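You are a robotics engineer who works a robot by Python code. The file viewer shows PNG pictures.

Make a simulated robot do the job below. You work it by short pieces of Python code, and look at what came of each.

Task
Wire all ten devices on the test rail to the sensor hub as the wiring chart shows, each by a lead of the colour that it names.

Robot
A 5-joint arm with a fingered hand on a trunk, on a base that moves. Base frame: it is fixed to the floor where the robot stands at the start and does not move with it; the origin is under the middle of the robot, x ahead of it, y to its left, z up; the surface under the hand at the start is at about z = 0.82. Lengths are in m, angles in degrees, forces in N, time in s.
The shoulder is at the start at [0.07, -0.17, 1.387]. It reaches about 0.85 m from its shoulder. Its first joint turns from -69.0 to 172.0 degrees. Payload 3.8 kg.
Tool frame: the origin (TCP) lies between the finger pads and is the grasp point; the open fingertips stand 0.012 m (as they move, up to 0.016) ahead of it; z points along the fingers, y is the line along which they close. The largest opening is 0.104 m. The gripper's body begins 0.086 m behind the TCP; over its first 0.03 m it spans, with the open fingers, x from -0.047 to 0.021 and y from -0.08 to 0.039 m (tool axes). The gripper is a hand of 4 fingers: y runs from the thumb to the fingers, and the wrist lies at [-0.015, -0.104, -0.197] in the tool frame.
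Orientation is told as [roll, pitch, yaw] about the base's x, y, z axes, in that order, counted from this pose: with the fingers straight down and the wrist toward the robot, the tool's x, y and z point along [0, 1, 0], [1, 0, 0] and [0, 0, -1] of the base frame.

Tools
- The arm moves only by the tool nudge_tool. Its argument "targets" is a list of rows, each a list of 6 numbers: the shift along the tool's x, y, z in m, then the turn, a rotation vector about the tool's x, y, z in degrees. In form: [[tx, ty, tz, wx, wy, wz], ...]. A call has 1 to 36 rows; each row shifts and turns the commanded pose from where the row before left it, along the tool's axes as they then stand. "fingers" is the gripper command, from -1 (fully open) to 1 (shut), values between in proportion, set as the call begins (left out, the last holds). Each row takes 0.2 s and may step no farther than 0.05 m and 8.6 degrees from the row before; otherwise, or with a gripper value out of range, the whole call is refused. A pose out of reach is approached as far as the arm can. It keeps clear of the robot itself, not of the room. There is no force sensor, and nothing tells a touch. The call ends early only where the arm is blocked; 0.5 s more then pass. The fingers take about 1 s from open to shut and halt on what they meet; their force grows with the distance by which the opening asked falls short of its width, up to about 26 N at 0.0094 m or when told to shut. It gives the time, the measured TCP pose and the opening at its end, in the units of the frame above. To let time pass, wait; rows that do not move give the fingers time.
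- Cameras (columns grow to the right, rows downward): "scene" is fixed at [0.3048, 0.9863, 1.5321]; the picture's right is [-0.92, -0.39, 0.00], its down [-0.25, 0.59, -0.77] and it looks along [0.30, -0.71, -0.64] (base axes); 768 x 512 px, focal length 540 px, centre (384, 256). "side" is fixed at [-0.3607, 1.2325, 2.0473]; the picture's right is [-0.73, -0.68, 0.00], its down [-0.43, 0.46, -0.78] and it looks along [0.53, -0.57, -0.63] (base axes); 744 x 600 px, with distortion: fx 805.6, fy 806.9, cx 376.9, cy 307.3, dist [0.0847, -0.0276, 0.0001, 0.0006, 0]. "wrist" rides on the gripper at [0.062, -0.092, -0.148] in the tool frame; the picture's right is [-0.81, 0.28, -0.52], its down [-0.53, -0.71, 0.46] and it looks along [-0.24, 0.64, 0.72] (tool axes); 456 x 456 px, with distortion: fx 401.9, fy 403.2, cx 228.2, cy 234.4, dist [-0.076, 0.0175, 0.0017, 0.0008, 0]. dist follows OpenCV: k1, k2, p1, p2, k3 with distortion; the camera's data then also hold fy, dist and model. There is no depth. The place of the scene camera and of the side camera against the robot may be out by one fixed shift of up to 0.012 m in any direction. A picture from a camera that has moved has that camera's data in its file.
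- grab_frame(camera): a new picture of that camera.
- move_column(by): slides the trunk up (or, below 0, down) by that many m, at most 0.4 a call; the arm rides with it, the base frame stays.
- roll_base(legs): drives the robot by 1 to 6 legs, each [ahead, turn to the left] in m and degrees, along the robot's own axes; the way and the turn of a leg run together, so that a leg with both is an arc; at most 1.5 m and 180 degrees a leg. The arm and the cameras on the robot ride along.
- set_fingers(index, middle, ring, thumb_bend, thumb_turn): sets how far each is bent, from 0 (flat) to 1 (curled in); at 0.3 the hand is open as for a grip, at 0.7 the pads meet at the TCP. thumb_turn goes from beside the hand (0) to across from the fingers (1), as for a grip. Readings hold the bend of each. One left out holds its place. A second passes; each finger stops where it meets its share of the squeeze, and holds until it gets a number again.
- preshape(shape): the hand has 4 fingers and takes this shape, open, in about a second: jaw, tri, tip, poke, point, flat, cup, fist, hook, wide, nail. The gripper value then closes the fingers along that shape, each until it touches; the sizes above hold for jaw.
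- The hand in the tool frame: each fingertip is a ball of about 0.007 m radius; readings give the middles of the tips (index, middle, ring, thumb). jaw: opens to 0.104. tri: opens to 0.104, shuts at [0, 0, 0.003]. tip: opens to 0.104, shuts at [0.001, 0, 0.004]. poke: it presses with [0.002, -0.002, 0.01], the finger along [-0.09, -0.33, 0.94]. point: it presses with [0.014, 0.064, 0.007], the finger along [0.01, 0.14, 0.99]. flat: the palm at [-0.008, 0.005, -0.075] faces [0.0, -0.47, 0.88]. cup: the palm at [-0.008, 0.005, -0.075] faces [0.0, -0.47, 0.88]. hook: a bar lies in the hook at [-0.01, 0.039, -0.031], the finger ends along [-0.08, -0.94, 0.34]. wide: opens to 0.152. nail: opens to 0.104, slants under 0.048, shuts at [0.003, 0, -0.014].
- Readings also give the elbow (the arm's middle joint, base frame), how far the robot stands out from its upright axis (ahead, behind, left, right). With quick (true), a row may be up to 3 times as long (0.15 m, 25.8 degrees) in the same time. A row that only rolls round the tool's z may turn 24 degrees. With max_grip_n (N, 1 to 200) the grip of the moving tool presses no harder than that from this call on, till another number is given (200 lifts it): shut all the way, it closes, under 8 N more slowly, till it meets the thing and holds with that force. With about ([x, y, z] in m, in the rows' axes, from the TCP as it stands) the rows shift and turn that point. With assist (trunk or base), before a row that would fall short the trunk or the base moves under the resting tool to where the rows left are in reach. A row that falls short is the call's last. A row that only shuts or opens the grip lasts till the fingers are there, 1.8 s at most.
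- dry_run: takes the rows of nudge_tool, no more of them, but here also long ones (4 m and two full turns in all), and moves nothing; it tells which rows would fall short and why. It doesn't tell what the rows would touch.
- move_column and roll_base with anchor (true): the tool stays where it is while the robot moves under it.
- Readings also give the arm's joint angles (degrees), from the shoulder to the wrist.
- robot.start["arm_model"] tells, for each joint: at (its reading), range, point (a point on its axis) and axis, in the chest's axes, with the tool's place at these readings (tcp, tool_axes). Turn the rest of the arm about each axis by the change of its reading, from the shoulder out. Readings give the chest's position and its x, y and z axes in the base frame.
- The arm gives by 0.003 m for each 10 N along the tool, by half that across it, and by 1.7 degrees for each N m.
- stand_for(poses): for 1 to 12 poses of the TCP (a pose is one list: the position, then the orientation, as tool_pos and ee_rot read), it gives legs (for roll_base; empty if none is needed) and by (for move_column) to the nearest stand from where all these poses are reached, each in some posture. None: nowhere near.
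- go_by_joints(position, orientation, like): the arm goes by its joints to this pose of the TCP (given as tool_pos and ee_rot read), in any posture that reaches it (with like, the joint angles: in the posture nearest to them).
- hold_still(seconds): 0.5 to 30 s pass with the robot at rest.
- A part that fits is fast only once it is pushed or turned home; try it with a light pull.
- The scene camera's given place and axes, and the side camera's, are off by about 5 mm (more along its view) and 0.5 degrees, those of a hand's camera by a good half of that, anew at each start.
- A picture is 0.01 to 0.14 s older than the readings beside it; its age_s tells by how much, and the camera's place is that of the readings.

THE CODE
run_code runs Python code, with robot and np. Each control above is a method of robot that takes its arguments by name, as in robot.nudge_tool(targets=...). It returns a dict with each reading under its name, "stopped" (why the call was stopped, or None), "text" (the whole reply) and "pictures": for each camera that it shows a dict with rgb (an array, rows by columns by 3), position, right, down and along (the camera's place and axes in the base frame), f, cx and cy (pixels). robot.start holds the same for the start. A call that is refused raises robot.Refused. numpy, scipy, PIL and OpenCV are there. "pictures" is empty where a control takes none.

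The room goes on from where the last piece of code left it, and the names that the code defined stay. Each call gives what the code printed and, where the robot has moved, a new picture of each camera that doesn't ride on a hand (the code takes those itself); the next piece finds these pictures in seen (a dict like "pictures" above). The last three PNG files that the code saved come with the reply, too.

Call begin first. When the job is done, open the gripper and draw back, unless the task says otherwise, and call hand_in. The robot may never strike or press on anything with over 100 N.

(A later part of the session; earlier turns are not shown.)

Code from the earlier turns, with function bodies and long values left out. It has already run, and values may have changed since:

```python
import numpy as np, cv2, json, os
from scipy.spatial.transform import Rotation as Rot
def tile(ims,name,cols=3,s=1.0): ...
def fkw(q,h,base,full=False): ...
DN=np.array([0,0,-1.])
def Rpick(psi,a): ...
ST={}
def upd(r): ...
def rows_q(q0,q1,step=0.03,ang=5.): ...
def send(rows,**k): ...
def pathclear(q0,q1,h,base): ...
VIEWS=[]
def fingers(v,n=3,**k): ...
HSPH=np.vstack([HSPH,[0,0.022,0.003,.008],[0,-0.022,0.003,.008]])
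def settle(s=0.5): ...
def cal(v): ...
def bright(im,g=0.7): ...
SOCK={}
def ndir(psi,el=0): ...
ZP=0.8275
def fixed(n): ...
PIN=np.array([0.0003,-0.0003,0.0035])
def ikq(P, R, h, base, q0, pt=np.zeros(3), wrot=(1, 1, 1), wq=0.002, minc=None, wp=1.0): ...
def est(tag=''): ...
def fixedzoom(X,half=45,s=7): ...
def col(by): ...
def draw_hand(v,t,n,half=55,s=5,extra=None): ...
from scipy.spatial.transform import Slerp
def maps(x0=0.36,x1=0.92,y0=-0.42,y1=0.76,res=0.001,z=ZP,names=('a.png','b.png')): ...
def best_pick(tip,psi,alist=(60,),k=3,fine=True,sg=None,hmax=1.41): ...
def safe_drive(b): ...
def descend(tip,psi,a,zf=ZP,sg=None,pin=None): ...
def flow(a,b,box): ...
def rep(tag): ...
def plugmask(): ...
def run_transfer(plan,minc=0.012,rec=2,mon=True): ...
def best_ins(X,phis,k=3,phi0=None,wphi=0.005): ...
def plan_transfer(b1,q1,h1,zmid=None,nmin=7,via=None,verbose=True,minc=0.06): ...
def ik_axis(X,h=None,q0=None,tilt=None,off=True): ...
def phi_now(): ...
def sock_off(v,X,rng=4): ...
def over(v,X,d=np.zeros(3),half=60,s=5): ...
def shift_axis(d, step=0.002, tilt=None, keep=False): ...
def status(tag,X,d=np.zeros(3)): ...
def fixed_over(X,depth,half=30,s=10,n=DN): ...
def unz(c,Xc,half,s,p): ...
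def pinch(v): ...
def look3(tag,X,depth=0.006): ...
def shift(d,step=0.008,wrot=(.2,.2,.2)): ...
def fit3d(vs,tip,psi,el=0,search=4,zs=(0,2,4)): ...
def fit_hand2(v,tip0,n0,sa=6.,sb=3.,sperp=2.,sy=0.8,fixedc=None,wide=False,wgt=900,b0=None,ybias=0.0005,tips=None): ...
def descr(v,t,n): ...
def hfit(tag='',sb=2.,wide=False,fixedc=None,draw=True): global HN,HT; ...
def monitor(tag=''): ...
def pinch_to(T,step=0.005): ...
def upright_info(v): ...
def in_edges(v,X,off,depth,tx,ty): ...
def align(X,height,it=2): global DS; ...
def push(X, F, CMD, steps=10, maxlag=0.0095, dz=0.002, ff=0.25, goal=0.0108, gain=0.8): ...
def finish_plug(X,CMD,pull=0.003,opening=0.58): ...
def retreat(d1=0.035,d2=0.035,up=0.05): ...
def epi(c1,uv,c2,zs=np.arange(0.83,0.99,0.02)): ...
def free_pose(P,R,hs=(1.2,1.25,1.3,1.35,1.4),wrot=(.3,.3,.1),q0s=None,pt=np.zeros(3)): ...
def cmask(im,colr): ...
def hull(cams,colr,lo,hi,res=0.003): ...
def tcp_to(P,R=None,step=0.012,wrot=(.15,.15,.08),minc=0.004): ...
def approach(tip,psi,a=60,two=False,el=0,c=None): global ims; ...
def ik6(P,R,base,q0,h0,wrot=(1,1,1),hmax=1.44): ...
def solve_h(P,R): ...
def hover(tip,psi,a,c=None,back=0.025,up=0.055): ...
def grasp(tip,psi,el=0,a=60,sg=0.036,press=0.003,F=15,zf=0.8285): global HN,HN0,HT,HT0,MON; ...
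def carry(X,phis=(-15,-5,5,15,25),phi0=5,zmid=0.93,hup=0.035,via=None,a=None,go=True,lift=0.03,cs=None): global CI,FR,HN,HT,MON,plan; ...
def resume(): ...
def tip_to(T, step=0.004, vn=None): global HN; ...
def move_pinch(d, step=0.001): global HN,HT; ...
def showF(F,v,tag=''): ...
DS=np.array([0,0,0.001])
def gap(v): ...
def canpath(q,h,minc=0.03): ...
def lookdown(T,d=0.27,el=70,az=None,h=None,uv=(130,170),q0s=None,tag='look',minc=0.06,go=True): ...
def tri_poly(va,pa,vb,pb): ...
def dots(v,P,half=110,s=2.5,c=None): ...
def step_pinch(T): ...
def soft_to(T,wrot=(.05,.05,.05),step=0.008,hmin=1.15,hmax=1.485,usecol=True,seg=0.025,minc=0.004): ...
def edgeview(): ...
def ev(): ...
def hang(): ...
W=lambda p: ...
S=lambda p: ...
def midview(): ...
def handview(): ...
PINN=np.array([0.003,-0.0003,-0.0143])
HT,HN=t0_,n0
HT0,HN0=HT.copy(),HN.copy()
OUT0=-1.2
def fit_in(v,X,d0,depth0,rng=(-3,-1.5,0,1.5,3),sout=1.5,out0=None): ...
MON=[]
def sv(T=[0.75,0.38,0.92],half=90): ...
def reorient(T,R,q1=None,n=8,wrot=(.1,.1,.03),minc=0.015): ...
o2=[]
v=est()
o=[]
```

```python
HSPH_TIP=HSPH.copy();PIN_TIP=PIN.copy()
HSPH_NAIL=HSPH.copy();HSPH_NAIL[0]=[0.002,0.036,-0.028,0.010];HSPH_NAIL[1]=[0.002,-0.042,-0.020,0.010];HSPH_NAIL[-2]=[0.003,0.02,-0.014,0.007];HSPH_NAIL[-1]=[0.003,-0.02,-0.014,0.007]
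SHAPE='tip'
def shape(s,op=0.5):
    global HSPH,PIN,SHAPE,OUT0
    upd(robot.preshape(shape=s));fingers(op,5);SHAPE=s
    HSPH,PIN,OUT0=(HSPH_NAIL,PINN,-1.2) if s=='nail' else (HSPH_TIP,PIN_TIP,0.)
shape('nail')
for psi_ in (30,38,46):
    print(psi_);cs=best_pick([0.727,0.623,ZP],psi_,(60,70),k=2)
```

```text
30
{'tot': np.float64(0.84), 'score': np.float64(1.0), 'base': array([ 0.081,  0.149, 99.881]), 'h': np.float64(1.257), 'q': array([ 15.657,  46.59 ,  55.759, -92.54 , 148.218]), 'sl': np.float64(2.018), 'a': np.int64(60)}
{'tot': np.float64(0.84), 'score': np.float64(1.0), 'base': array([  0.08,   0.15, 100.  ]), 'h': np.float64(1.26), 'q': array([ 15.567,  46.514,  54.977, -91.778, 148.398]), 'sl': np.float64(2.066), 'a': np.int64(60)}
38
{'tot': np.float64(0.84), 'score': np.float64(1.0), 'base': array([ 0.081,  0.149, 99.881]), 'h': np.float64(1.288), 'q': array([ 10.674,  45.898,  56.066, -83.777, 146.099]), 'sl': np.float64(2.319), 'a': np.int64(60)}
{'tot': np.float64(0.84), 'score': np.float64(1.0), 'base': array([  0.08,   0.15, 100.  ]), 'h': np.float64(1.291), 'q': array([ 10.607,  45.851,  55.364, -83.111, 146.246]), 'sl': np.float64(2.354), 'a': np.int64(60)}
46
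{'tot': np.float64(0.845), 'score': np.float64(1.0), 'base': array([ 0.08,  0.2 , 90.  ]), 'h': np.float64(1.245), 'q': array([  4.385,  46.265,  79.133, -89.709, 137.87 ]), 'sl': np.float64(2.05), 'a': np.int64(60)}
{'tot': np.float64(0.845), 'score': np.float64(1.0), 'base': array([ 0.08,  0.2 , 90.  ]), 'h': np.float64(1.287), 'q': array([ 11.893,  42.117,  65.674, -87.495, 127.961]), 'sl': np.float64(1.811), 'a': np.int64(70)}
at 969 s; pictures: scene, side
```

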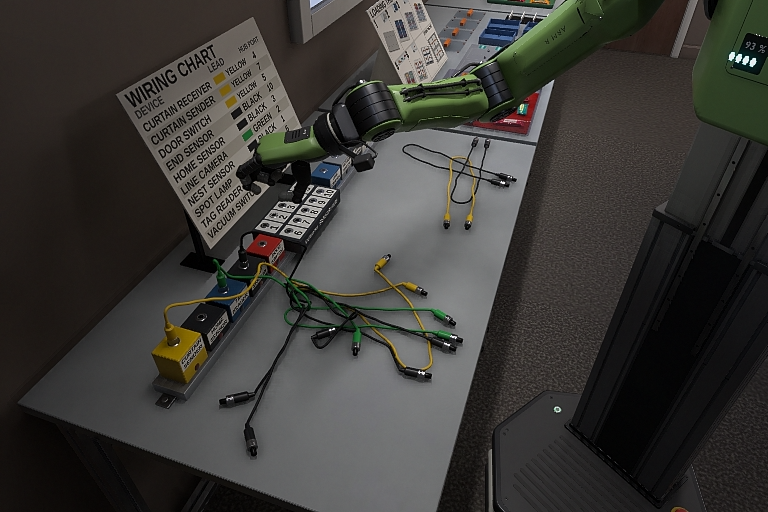

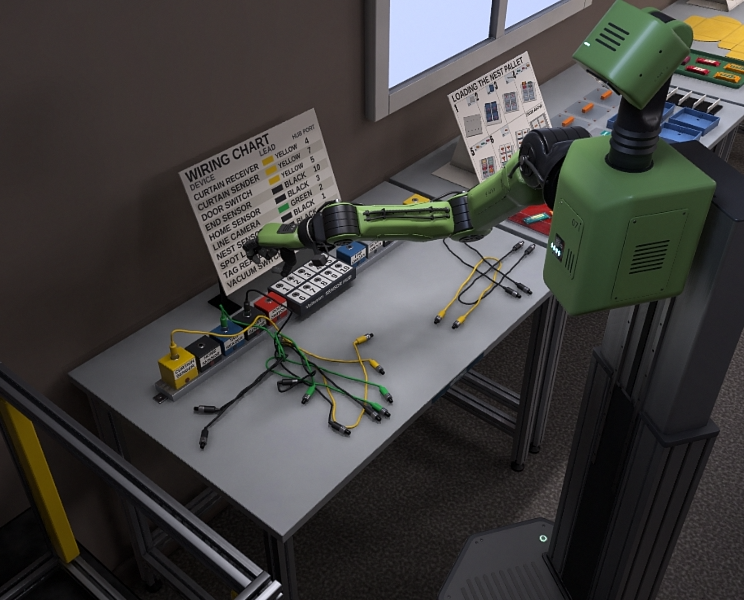

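```python
def grasp(tip,psi,el=0,a=60,sg=0.035,press=0.003,F=15,zf=0.8285,F0=5):
    global HT,HN,HT0,HN0,MON
    n=ndir(psi,el);MON=[]
    v=descend(tip,psi,a,zf=zf,sg=sg*np.cos(np.radians(el)));col(-press);settle();v=est('pressed')
    print('pressed z',[round((v['Pm']+v['Rm']@v['tips'][i])[2],4) for i in (0,3)])
    t0_,n0=v['Rm'].T@(tip-v['Pm']),v['Rm'].T@n;MON.append(draw_hand(v,t0_,n0,60,2.5))
    fingers(1.0,7,max_grip_n=F0);settle();HT,HN=t0_,n0;HT0,HN0=t0_,n0;hfit('shut',sb=6,wide=True);HT0,HN0=HT.copy(),HN.copy()
    col(0.008);col(press+0.005);settle();hfit('lift',sb=4)
    if ST['r']['opening']<0.004: tile(MON,'b.png',4);raise RuntimeError('missed')
    fingers(1.0,3,max_grip_n=F);settle();v=hfit('firm',sb=3);HT0,HN0=HT.copy(),HN.copy();tile(MON,'b.png',4);return v
tip,psi,el=approach([0.727,0.623,ZP],38,60)
```

```text
{'tot': np.float64(0.84), 'score': np.float64(1.0), 'base': array([ 0.081,  0.149, 99.881]), 'h': np.float64(1.288), 'q': array([ 10.674,  45.898,  56.066, -83.777, 146.099]), 'sl': np.float64(2.319), 'a': np.int64(60)}
plug [0.7276 0.6252 0.8275] 39.27825771306236 0.2484234420506816
at 985 s; pictures: scene, side, a.png
```

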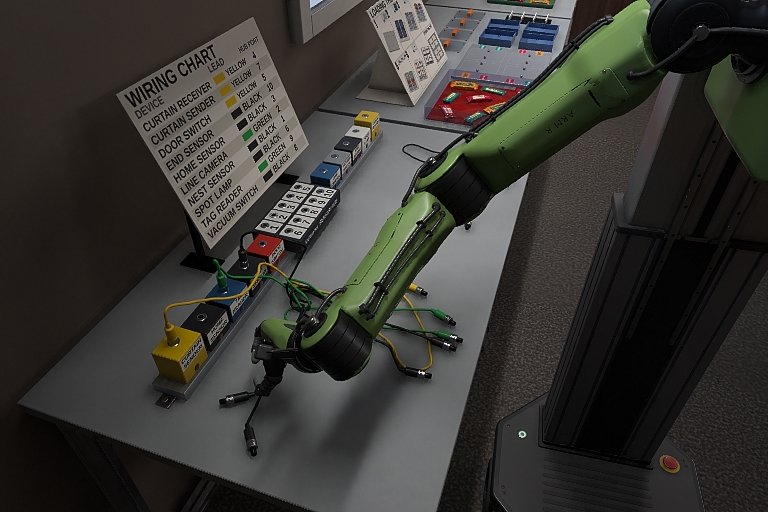

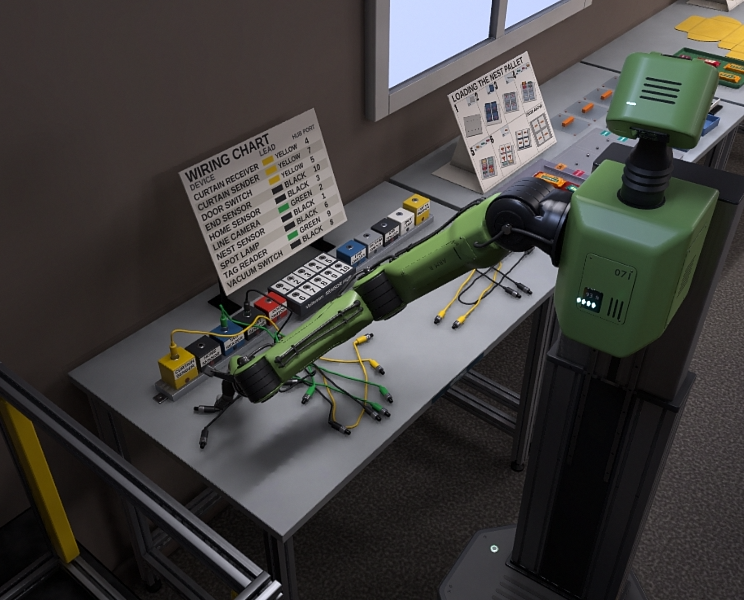

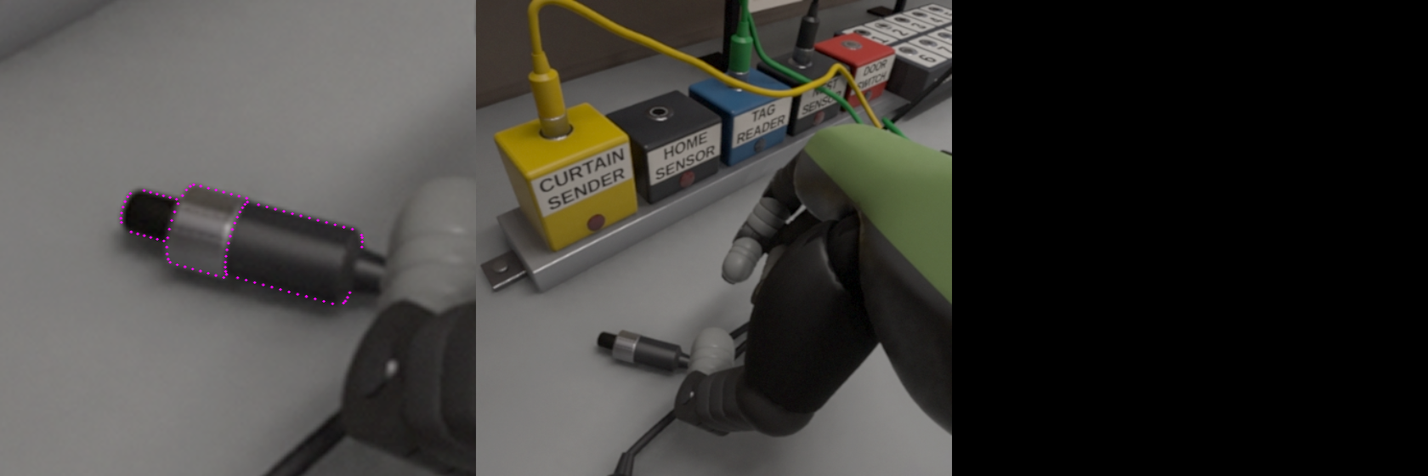

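```python
vh=cal(VIEWS[-1])
v=grasp(tip,psi,el)
sc=fixed('scene');sd=fixed('side')
pa=(np.array([(560,3),(600,20),(650,45),(700,65),(760,90),(810,88),(838,68)])-[476,0])*456/476
pb=np.array([(166,310),(172,305),(190,302),(210,298),(235,296),(248,290),(257,275),(262,264),(275,267)])
CY=tri_poly(vh,pa,sc,pb)
```

```text
pre err [0.4042 1.1692 0.6943] [-0.1043  0.1269  0.1757]
down [-0.3752  1.0792  0.5743] [[0.002, 0.0198, -0.0136], [-0.0095, -0.0043, -0.0472], [-0.0253, -0.0068, -0.0547], [0.002, -0.0217, -0.0146]]
pressed z [np.float64(0.8275), np.float64(0.8293)]
shut open 0.0084 tip [35.1 -2.6 -3.6] ab [70.1 -1.6] grip s 32.4 out -1.3 side 0.7 s 0.259
lift open 0.0081 tip [34.3 -3.6 -3.6] ab [68.8 -3.4] grip s 33.1 out -2.1 side 0.6 s 0.253
firm open 0.0083 tip [34.2 -3.5 -3.9] ab [68.6 -3.5] grip s 32.9 out -2.5 side 0.7 s 0.257
[80.  3.] [0.8132 0.5817 0.9613] 0.1 20
[119.  19.] [0.8133 0.5632 0.9502] 0.0 43
[167.  43.] [0.8109 0.5374 0.9332] 0.0 67
[215.  62.] [0.8028 0.5097 0.9184] 0.2 92
[272.  86.] [0.7812 0.4795 0.9039] 0.1 121
[320.  84.] [0.7812 0.4328 0.8935] 0.1 164
[347.  65.] [0.7837 0.4041 0.9004] 0.0 195
at 998 s; pictures: scene, side, b.png
```

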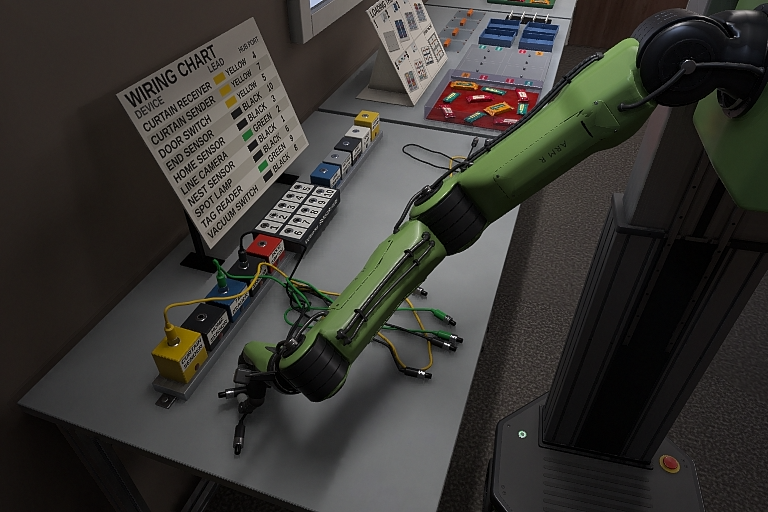

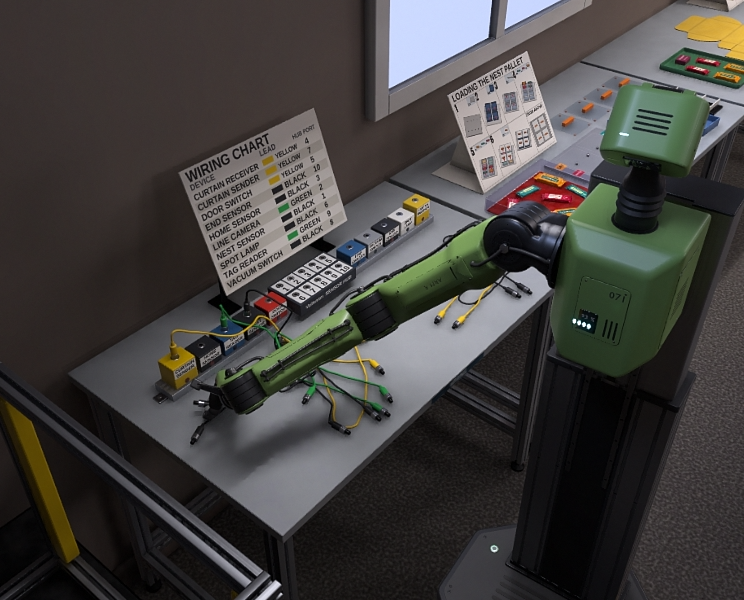

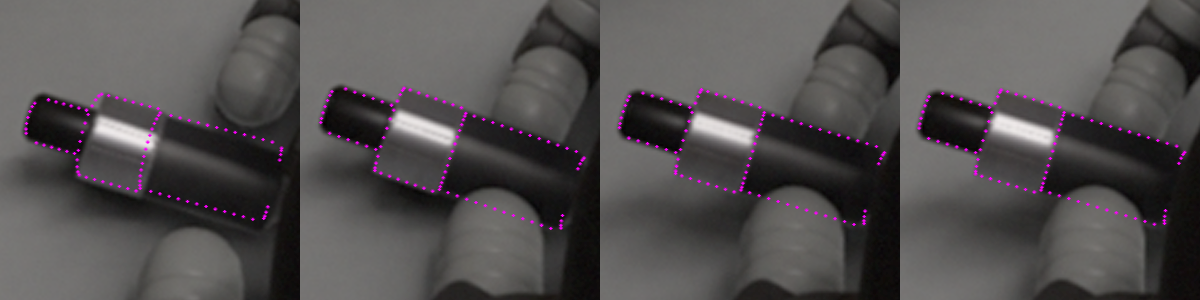

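```python
X=SOCK['home']
carry(X+[-0.04,0,0],phis=(-15,-10,-5,0,5),phi0=-5,zmid=0.94,hup=0.025,via=[0.68,0.55,0.95],go=False)
```

```text
{'score': np.float64(1.0), 'base': array([ 0.08,  0.15, 70.  ]), 'h': np.float64(1.191), 'q': array([ 11.253,  44.511,  90.291, -36.356, -28.597]), 'k': np.float64(0.469), 'kr': np.float64(0.13), 'cl': np.float64(0.069), 'phi': np.int64(5), 'tot': np.float64(0.802)}
[ 0.  -9.9] [ 12.  45.  76. -89. 119.] h1.31 P [0.7  0.59 0.9 ] swing [0.77 0.49 0.86] er [14.  0.  2.] c -0.001 -0.001
[ 0.  -9.9] [ 15.  42.  88. -82.  92.] h1.30 P [0.7  0.58 0.93] swing [0.77 0.48 0.9 ] er [25. 12. -0.] c 0.025 0.025
[ 0.  -9.9] [ 19.  33.  91. -69.  65.] h1.28 P [0.71 0.56 0.94] swing [0.77 0.46 0.93] er [26. 27. -0.] c 0.055 0.055
[0 0] [ 16.  36.  94. -61.  39.] h1.26 P [0.72 0.55 0.94] swing [0.71 0.56 0.94] er [15. 28. -6.] c 0.083 0.083
[0 0] [ 14.  39.  95. -53.  15.] h1.25 P [0.74 0.54 0.94] swing [0.72 0.55 0.94] er [ 4. 22. -6.] c 0.081 0.081
[0 0] [ 12.  42.  94. -46.  -8.] h1.23 P [0.76 0.54 0.94] swing [0.74 0.54 0.94] er [-1. 12. -4.] c 0.074 0.072
[0 0] [ 11.  45.  90. -36. -29.] h1.22 P [0.8  0.53 0.94] swing [0.76 0.54 0.94] er [0. 0. 0.] c 0.060 0.057
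min clear -0.0009301737230987452 steps 7 max dq 27.083562395065115
Traceback (most recent call last):
  File "code125", line 2, in <module>
    carry(X+[-0.04,0,0],phis=(-15,-10,-5,0,5),phi0=-5,zmid=0.94,hup=0.025,via=[0.68,0.55,0.95],go=False)
    ~~~~~^^^^^^^^^^^^^^^^^^^^^^^^^^^^^^^^^^^^^^^^^^^^^^^^^^^^^^^^^^^^^^^^^^^^^^^^^^^^^^^^^^^^^^^^^^^^^^^
  File "code74", line 12, in carry
    assert min(p_['c'] for p_ in plan)>0.02
           ^^^^^^^^^^^^^^^^^^^^^^^^^^^^^^^^
AssertionError
at 999 s; pictures: scene, side
```

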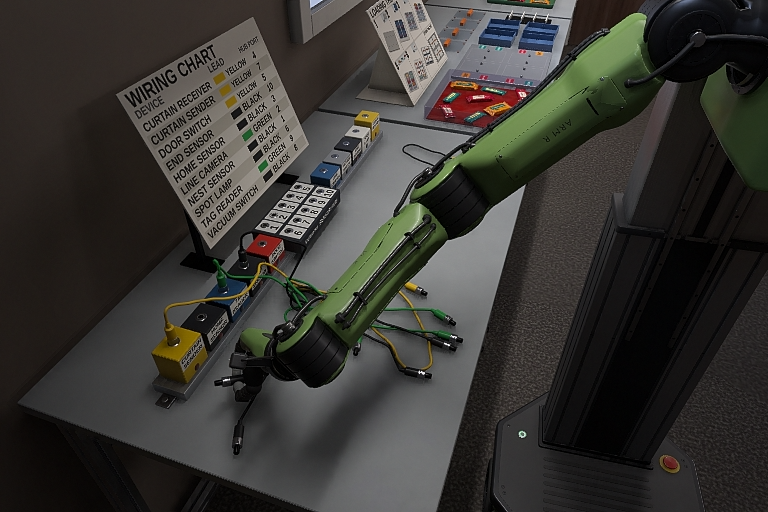

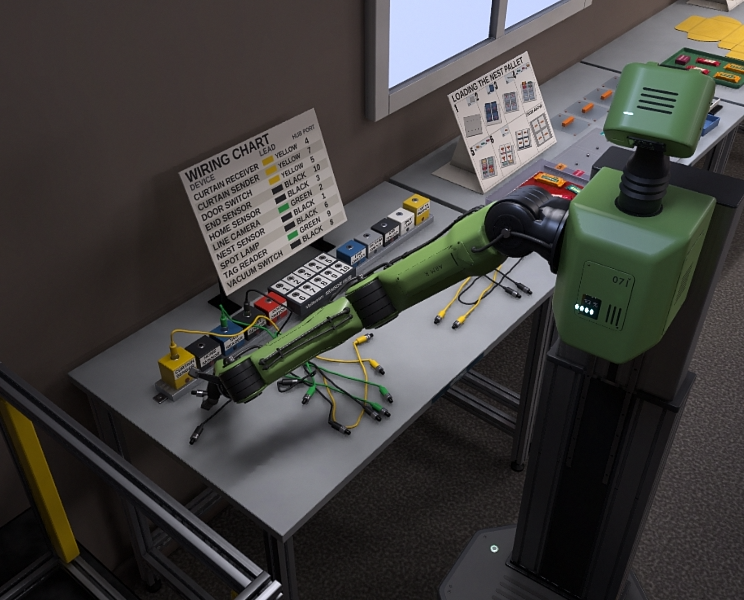

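```python
v=soft_to([0.63,0.58,0.91],wrot=(.03,.03,.03));MON=[];hfit('back')
carry(X+[-0.04,0,0],phis=(-15,-10,-5,0,5),phi0=-5,zmid=0.94,hup=0.025,via=[0.60,0.58,0.95],go=False,lift=0)
tile([cv2.resize(bright(v['rgb'],0.55),(600,600),interpolation=cv2.INTER_CUBIC)]+[cv2.resize(x,(600,600)) for x in fixedzoom(pinch(v),70)],'a.png',3,0.85)
```

```text
back open 0.0082 tip [34.2 -3.6 -4.1] ab [68.2 -3.4] grip s 32.8 out -2.8 side 0.5 s 0.286
{'score': np.float64(1.0), 'base': array([ 0.08,  0.15, 70.  ]), 'h': np.float64(1.197), 'q': array([ 11.264,  43.982,  89.4  , -35.702, -28.913]), 'k': np.float64(0.465), 'kr': np.float64(0.128), 'cl': np.float64(0.074), 'phi': np.int64(5), 'tot': np.float64(0.809)}
[ 0.  -9.9] [  9.  41.  86. -99. 122.] h1.35 P [0.63 0.58 0.92] swing [0.7  0.48 0.9 ] er [20.  0.  2.] c 0.077 0.077
[ 0.  -9.9] [ 12.  36.  95. -89.  95.] h1.33 P [0.64 0.58 0.94] swing [0.7  0.48 0.92] er [33. 14. -0.] c 0.082 0.082
[ 0.  -9.9] [ 16.  28.  96. -75.  66.] h1.31 P [0.65 0.57 0.94] swing [0.7  0.47 0.94] er [33. 31. -1.] c 0.084 0.084
[0 0] [ 15.  31.  98. -66.  39.] h1.29 P [0.67 0.56 0.94] swing [0.65 0.57 0.94] er [19. 34. -7.] c 0.118 0.118
[0 0] [ 13.  35.  98. -56.  14.] h1.26 P [0.7  0.56 0.94] swing [0.67 0.56 0.94] er [ 5. 27. -7.] c 0.115 0.113
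[0 0] [ 11.  40.  96. -46.  -8.] h1.24 P [0.75 0.54 0.94] swing [0.7  0.56 0.94] er [-2. 14. -4.] c 0.099 0.086
[0 0] [ 11.  44.  89. -36. -29.] h1.22 P [0.8  0.53 0.94] swing [0.75 0.54 0.94] er [0. 0. 0.] c 0.070 0.061
min clear 0.06105455180869892 steps 7 max dq 28.157809440547425
at 1007 s; pictures: scene, side, a.png
```

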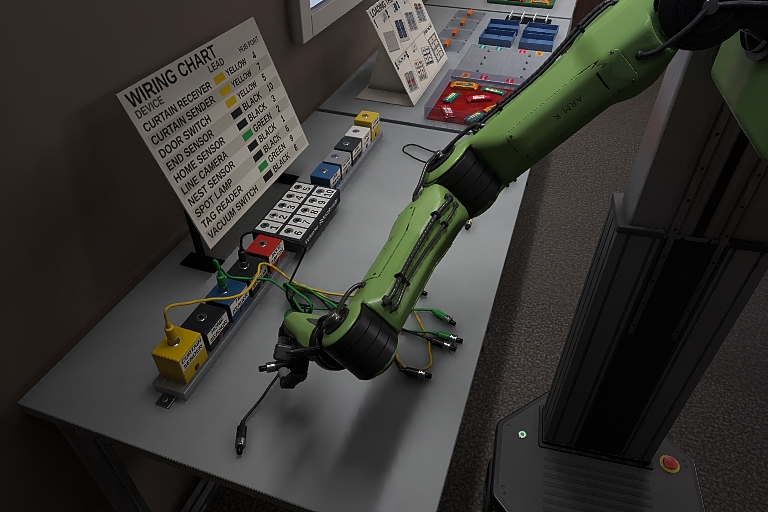

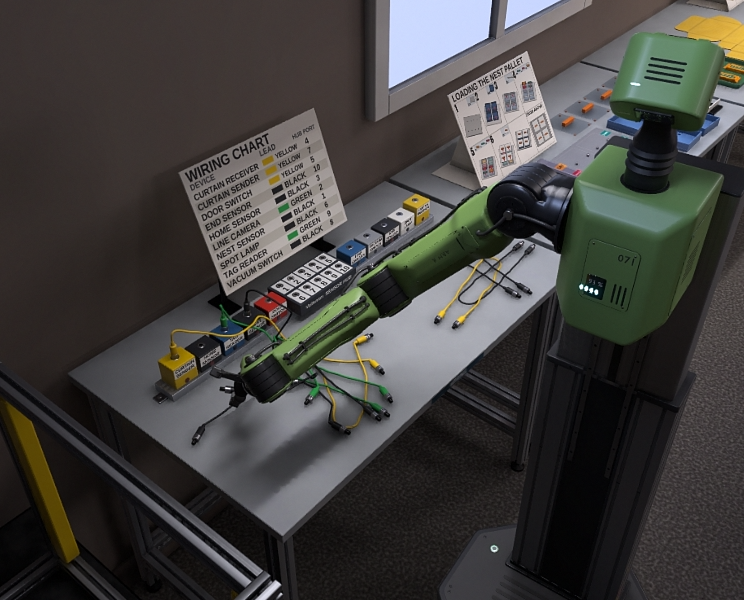

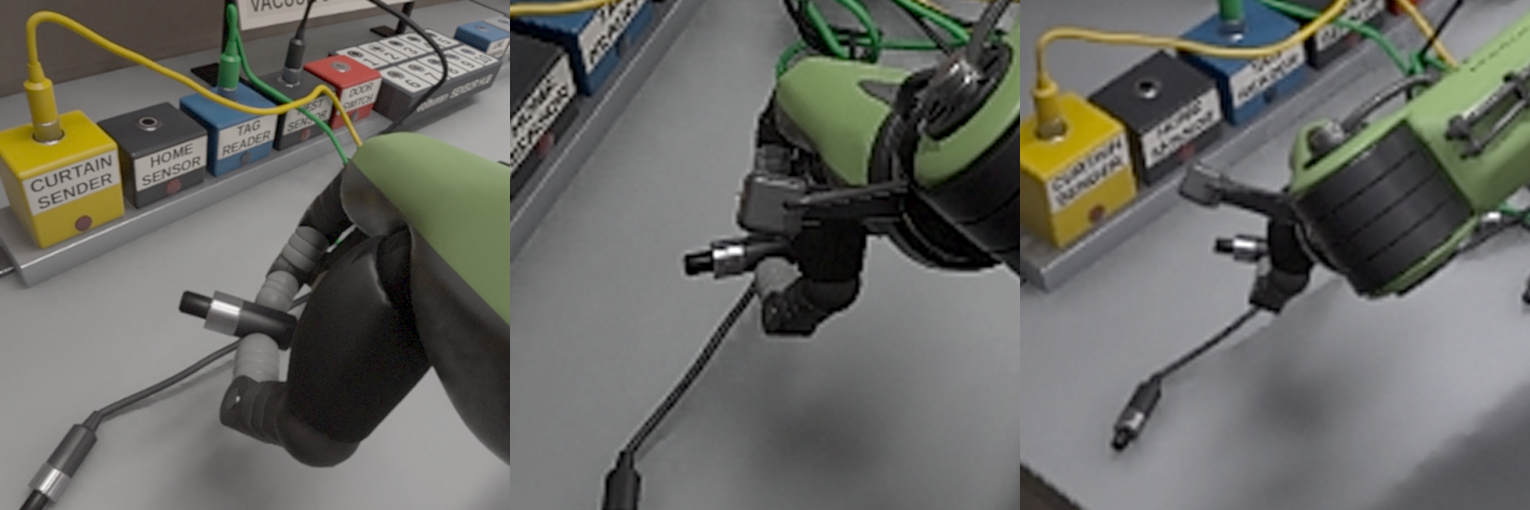

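```python
resume()
```

```text
6 open 0.0082 tip [34.2 -3.6 -4.1] ab [68.5 -3.3] grip s 32.8 out -2.7 side 0.4 s 0.278
5 open 0.0082 tip [34.3 -3.4 -3.9] ab [68.4 -3.1] grip s 32.9 out -2.6 side 0.5 s 0.264
4 open 0.0082 tip [34.2 -3.4 -3.7] ab [67.9 -3. ] grip s 33.0 out -2.7 side 0.5 s 0.274
3 open 0.0082 tip [34.2 -3.4 -3.8] ab [67.9 -2.9] grip s 32.9 out -2.8 side 0.4 s 0.247
2 open 0.0082 tip [34.3 -3.6 -4.1] ab [68. -3.] grip s 32.9 out -3.0 side 0.4 s 0.267
1 open 0.0082 tip [34.7 -4.  -4.9] ab [69.2 -3.5] grip s 33.0 out -3.2 side 0.2 s 0.245
0 open 0.0082 tip [34.8 -4.1 -5.6] ab [70.  -3.5] grip s 33.0 out -3.5 side 0.2 s 0.216
there open 0.0082 tip [34.8 -4.  -5.5] ab [69.9 -3.5] grip s 32.9 out -3.4 side 0.2 s 0.222
   tip-X [-42.5   0.3  24.3] n [-0.03 -0.   -1.  ] tilt 1.7 phi 7
at 1034 s; pictures: scene, side, a.png, b.png
```

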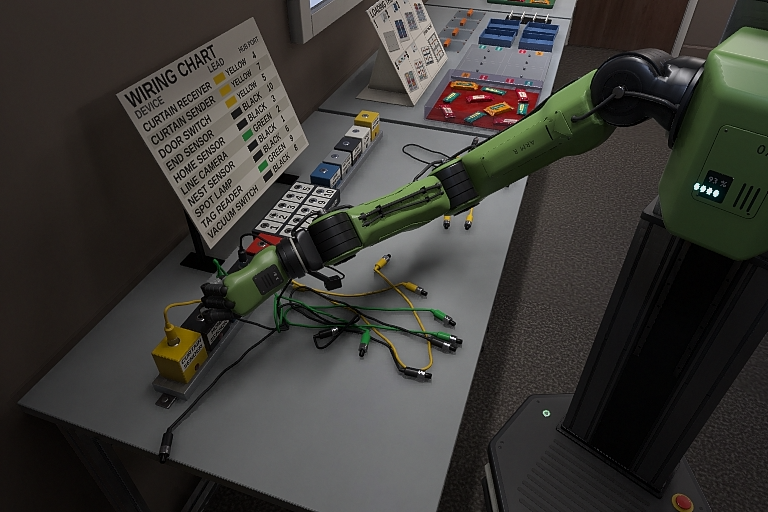

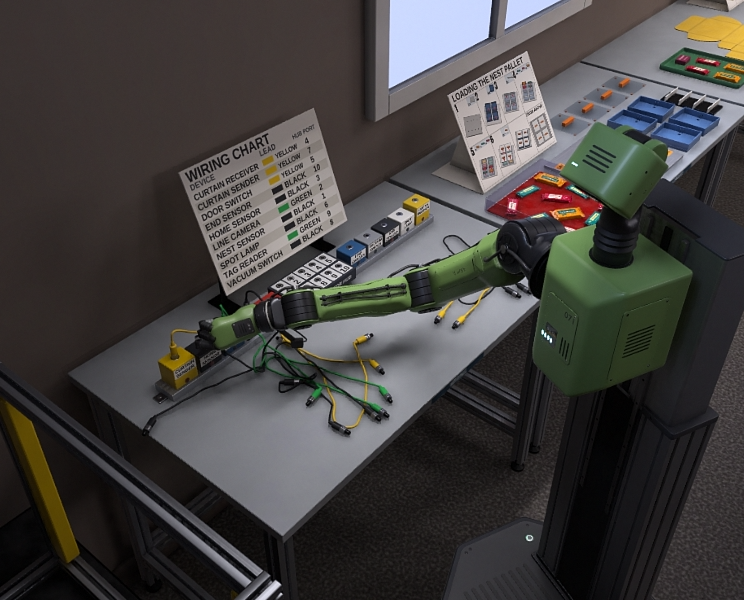

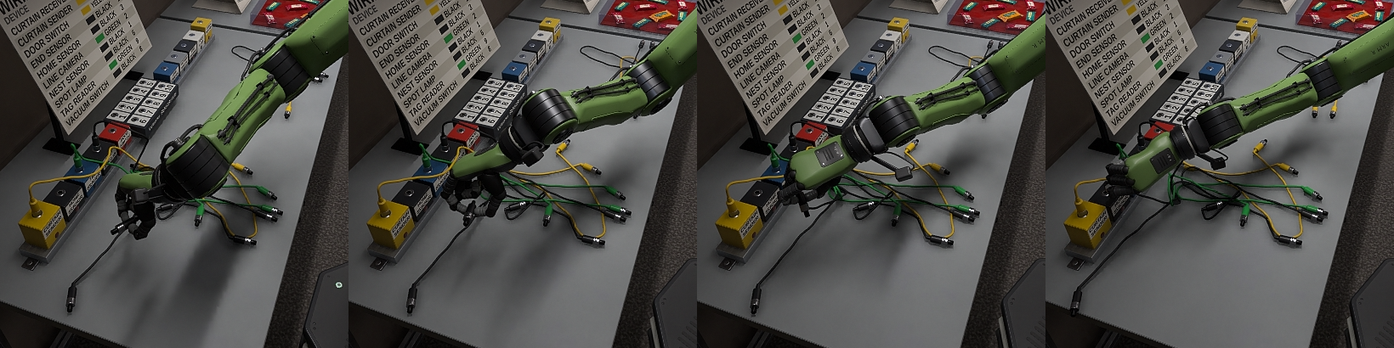

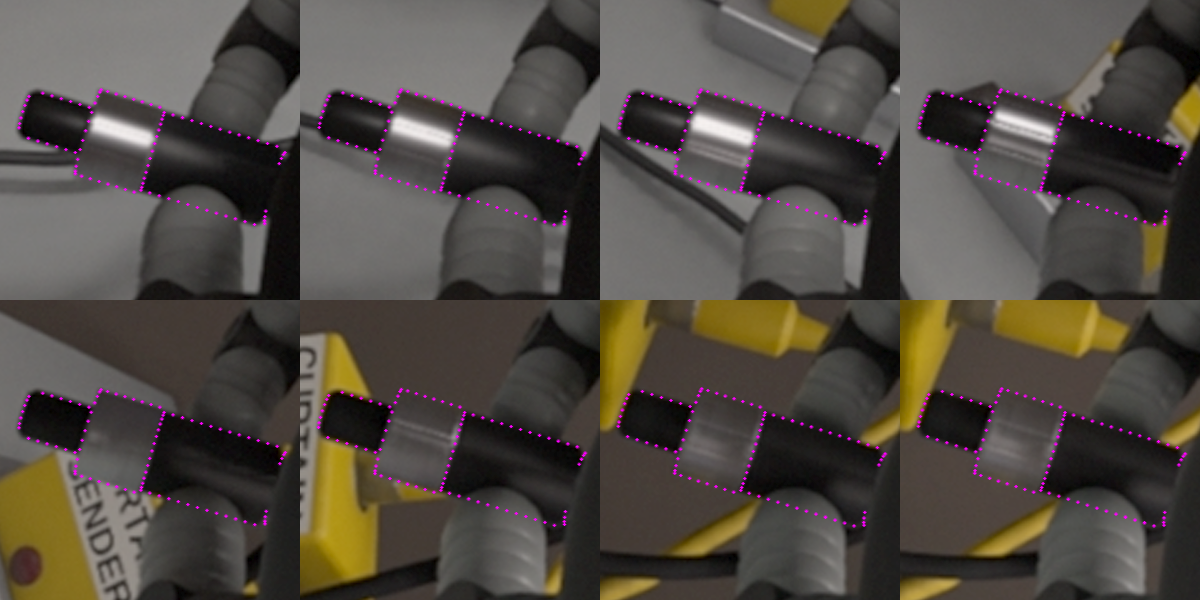

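```python
MON=[];col(-0.012);settle();v=hfit('low')
tip_to(X+[-0.015,0,0.011]);v=hfit('mid');tip_to(X+[0,0,0.009]);OUT0=-3
v,e=align(X,0.005)
tile(MON+[cv2.resize(bright(v['rgb'],0.55),(315,315))],'a.png',4,1.3)
```

```text
low open 0.0082 tip [34.7 -4.  -5.5] ab [69.9 -3.4] grip s 32.9 out -3.4 side 0.2 s 0.218
mid open 0.0082 tip [34.7 -3.9 -5.6] ab [70.  -3.4] grip s 32.9 out -3.5 side 0.2 s 0.220
align open 0.0082 tip [35.5 -4.7 -7.1] ab [72.7 -4.4] grip s 33.3 out -3.5 side 0.1 s 0.230
   sock [ 0.4 -0.5  3.1] 0.14 err [ 1.9 -0.1 -1.1] n [-0.041 -0.024 -0.999]
align open 0.0082 tip [35.5 -4.7 -7.1] ab [72.6 -4.6] grip s 33.3 out -3.6 side 0.1 s 0.232
   sock [ 1.6 -1.7  2.6] 0.13 err [ 0.7 -0.8 -0.1] n [ 0.001 -0.002 -1.   ]
at 1040 s; pictures: scene, side, a.png
```

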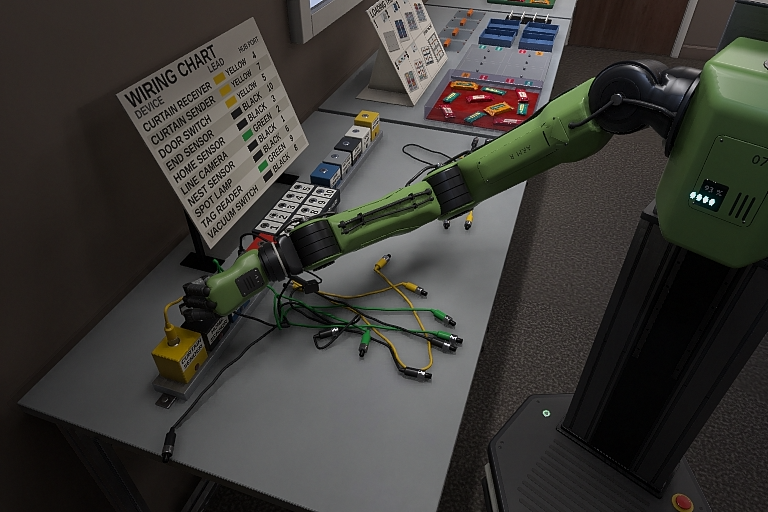

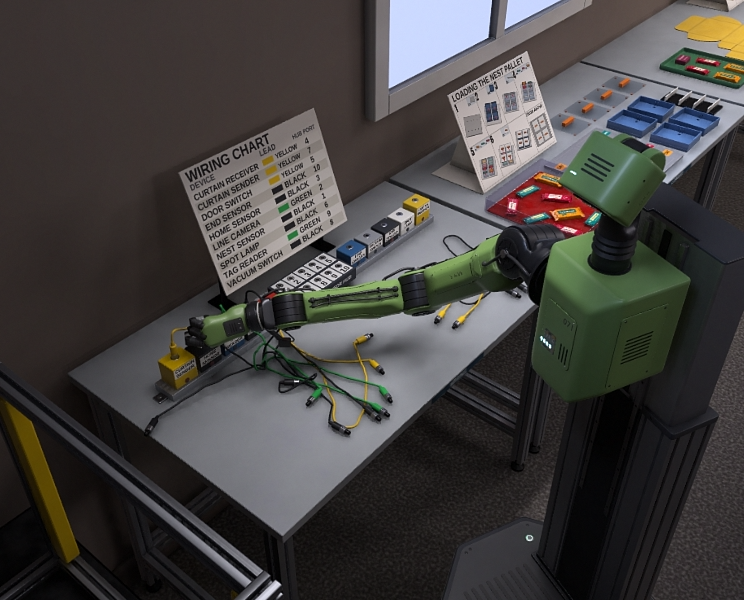

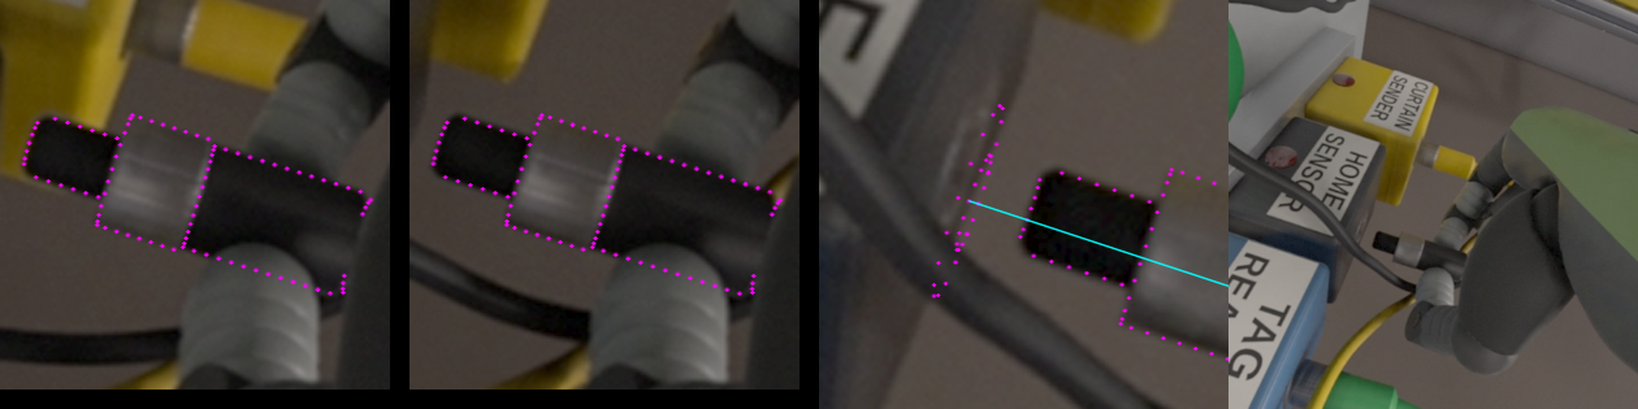

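```python
def align2(X,height,d=(0,0.0002,0.0005),it=2):
    global DS
    DS=d=np.array(d)
    for k in range(it+1):
        v=hfit('align',draw=False);e=X+d+[0,0,height]-(v['Pm']+v['Rm']@HT);nw=v['Rm']@HN
        print('   err',np.round(e*1000,1),'n',np.round(nw,3))
        if k==it or (np.linalg.norm(e)<0.0011 and np.hypot(*nw[:2])<0.03): break
        shift_axis(e,0.002,tilt=DN);settle()
    MON.append(cv2.resize(over(v,X,d,45,3.5),(315,315)));return v,e
def enter(X,v,e,dz=0.009):
    z0=v['Pm'][2];r=shift_axis(e+[0,0,-dz],0.001);settle();v=est('in');F=fit_in(v,X,DS,0.0035);MON.append(F['im']);CMD=np.r_[v['Pm'][:2],z0+e[2]-dz]
    print('in depth %.1f'%(F['depth']*1000),np.round(F['tilt'],1),'s %.1f'%(F['s']*1000),'sc %.2f'%F['score'],'lag %.1f'%((v['Pm']-CMD)[2]*1000));return F,CMD
MON=[];v,e=align2(X,0.005);F,CMD=enter(X,v,e)
tile(MON,'a.png',4,1.3)
```

```text
align open 0.0082 tip [35.5 -4.7 -7.1] ab [72.7 -4.5] grip s 33.3 out -3.6 side 0.1 s 0.233
   err [-0.9  1.1 -2.2] n [-0.001 -0.    -1.   ]
align open 0.0082 tip [35.4 -4.7 -7. ] ab [72.7 -4.6] grip s 33.3 out -3.5 side 0.2 s 0.230
   err [ 0.4 -0.  -0. ] n [-0.003 -0.002 -1.   ]
in depth 2.9 [-0.8  3.4] s 33.0 sc 0.21 lag 2.4
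at 1044 s; pictures: scene, side, a.png
```

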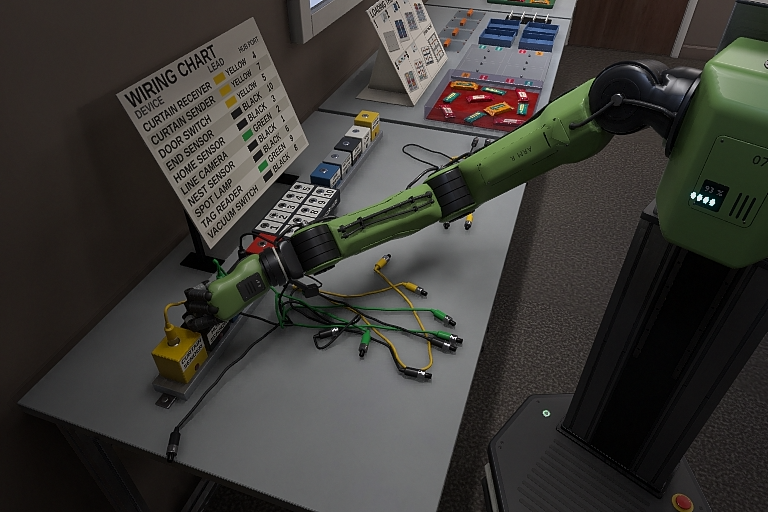

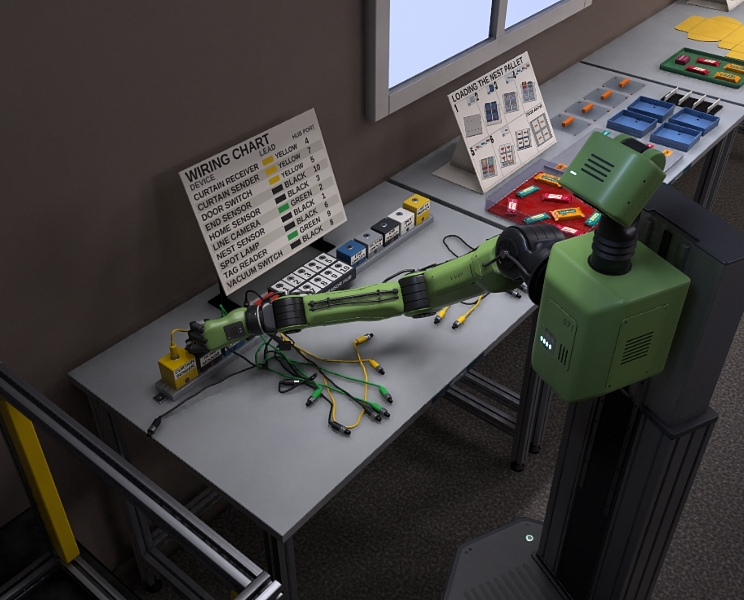

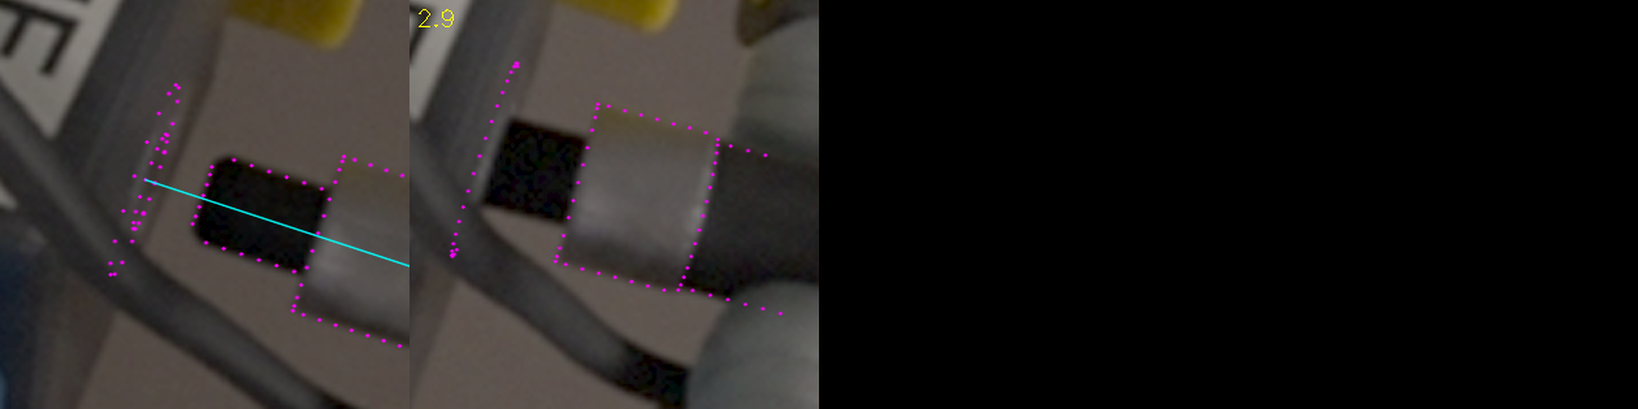

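```python
MON=[]
F,CMD=push(X,F,CMD,9)
tile(MON,'a.png',5,1.0)
```

```text
push 0 depth 2.2 tilt [-0.7  2.1] grip s 32.5 lag [-0.2  0.8  4.7] open 0.0067 sc 0.21 
push 1 depth 6.0 tilt [1.7 0.5] grip s 33.8 lag [0.9 1.1 4.1] open 0.0067 sc 0.21 
push 2 depth 6.3 tilt [-0.2 -1.2] grip s 32.7 lag [-0.1  0.9  4.9] open 0.0066 sc 0.20 
push 3 depth 7.0 tilt [ 0.1 -0.5] grip s 32.1 lag [-0.1  1.4  5.5] open 0.0065 sc 0.20 
push 4 depth 6.6 tilt [-4.5 -2.2] grip s 31.1 lag [-0.9  1.3  6.8] open 0.0064 sc 0.19 
push 5 depth 6.9 tilt [-1.7 -1. ] grip s 30.3 lag [-2.4  1.   7.4] open 0.0064 sc 0.19 
push 6 depth 7.2 tilt [-1.  -1.4] grip s 30.7 lag [-2.2  1.5  8.8] open 0.0064 sc 0.19 
push 7 depth 11.3 tilt [ 1.9 -0.3] grip s 30.9 lag [-2.   1.4  6.7] open 0.0064 sc 0.20 
push 8 depth 11.4 tilt [ 1.2 -1.3] grip s 30.4 lag [-1.4  0.5  9. ] open 0.0064 sc 0.20
at 1058 s; pictures: scene, side, a.png
```

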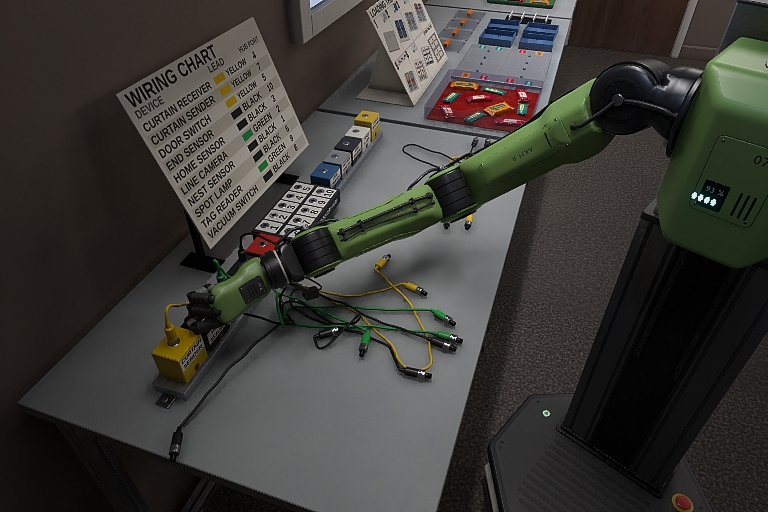

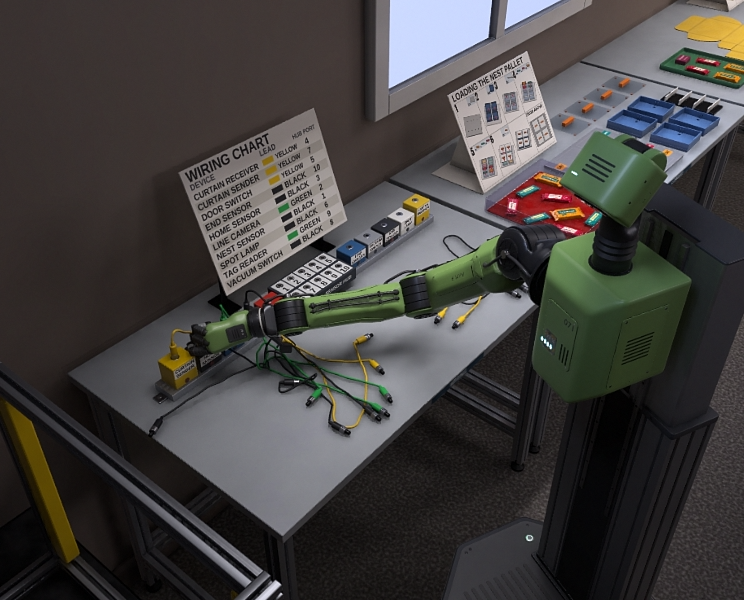

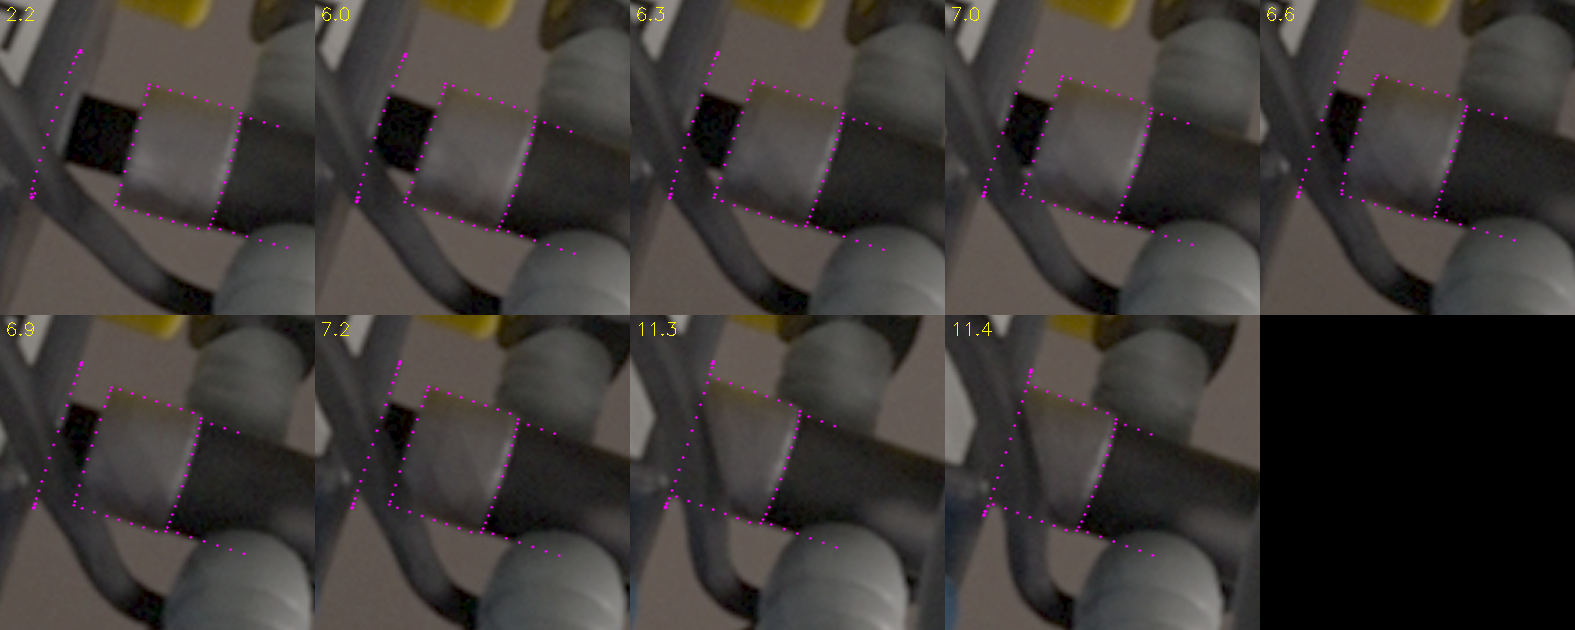

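```python
MON=[];FR=[]
F=finish_plug(X,CMD,opening=0.58)
shift(-0.03*ST['R'][:,2],0.006);settle();v=est();MON.append(cv2.resize(bright(v['rgb'],0.55),(315,315)))
shift([-0.03,0,0.015],0.008);settle();v=est();MON.append(cv2.resize(bright(v['rgb'],0.55),(315,315)))
tile(MON,'b.png',5)
```

```text
pull: depth 11.2 -> 11.3 lag [ 0.4  0.5 -0.8]
released depth 10.5 [ 0.8 -5.3] 0.0243
at 1068 s; pictures: scene, side, b.png
```

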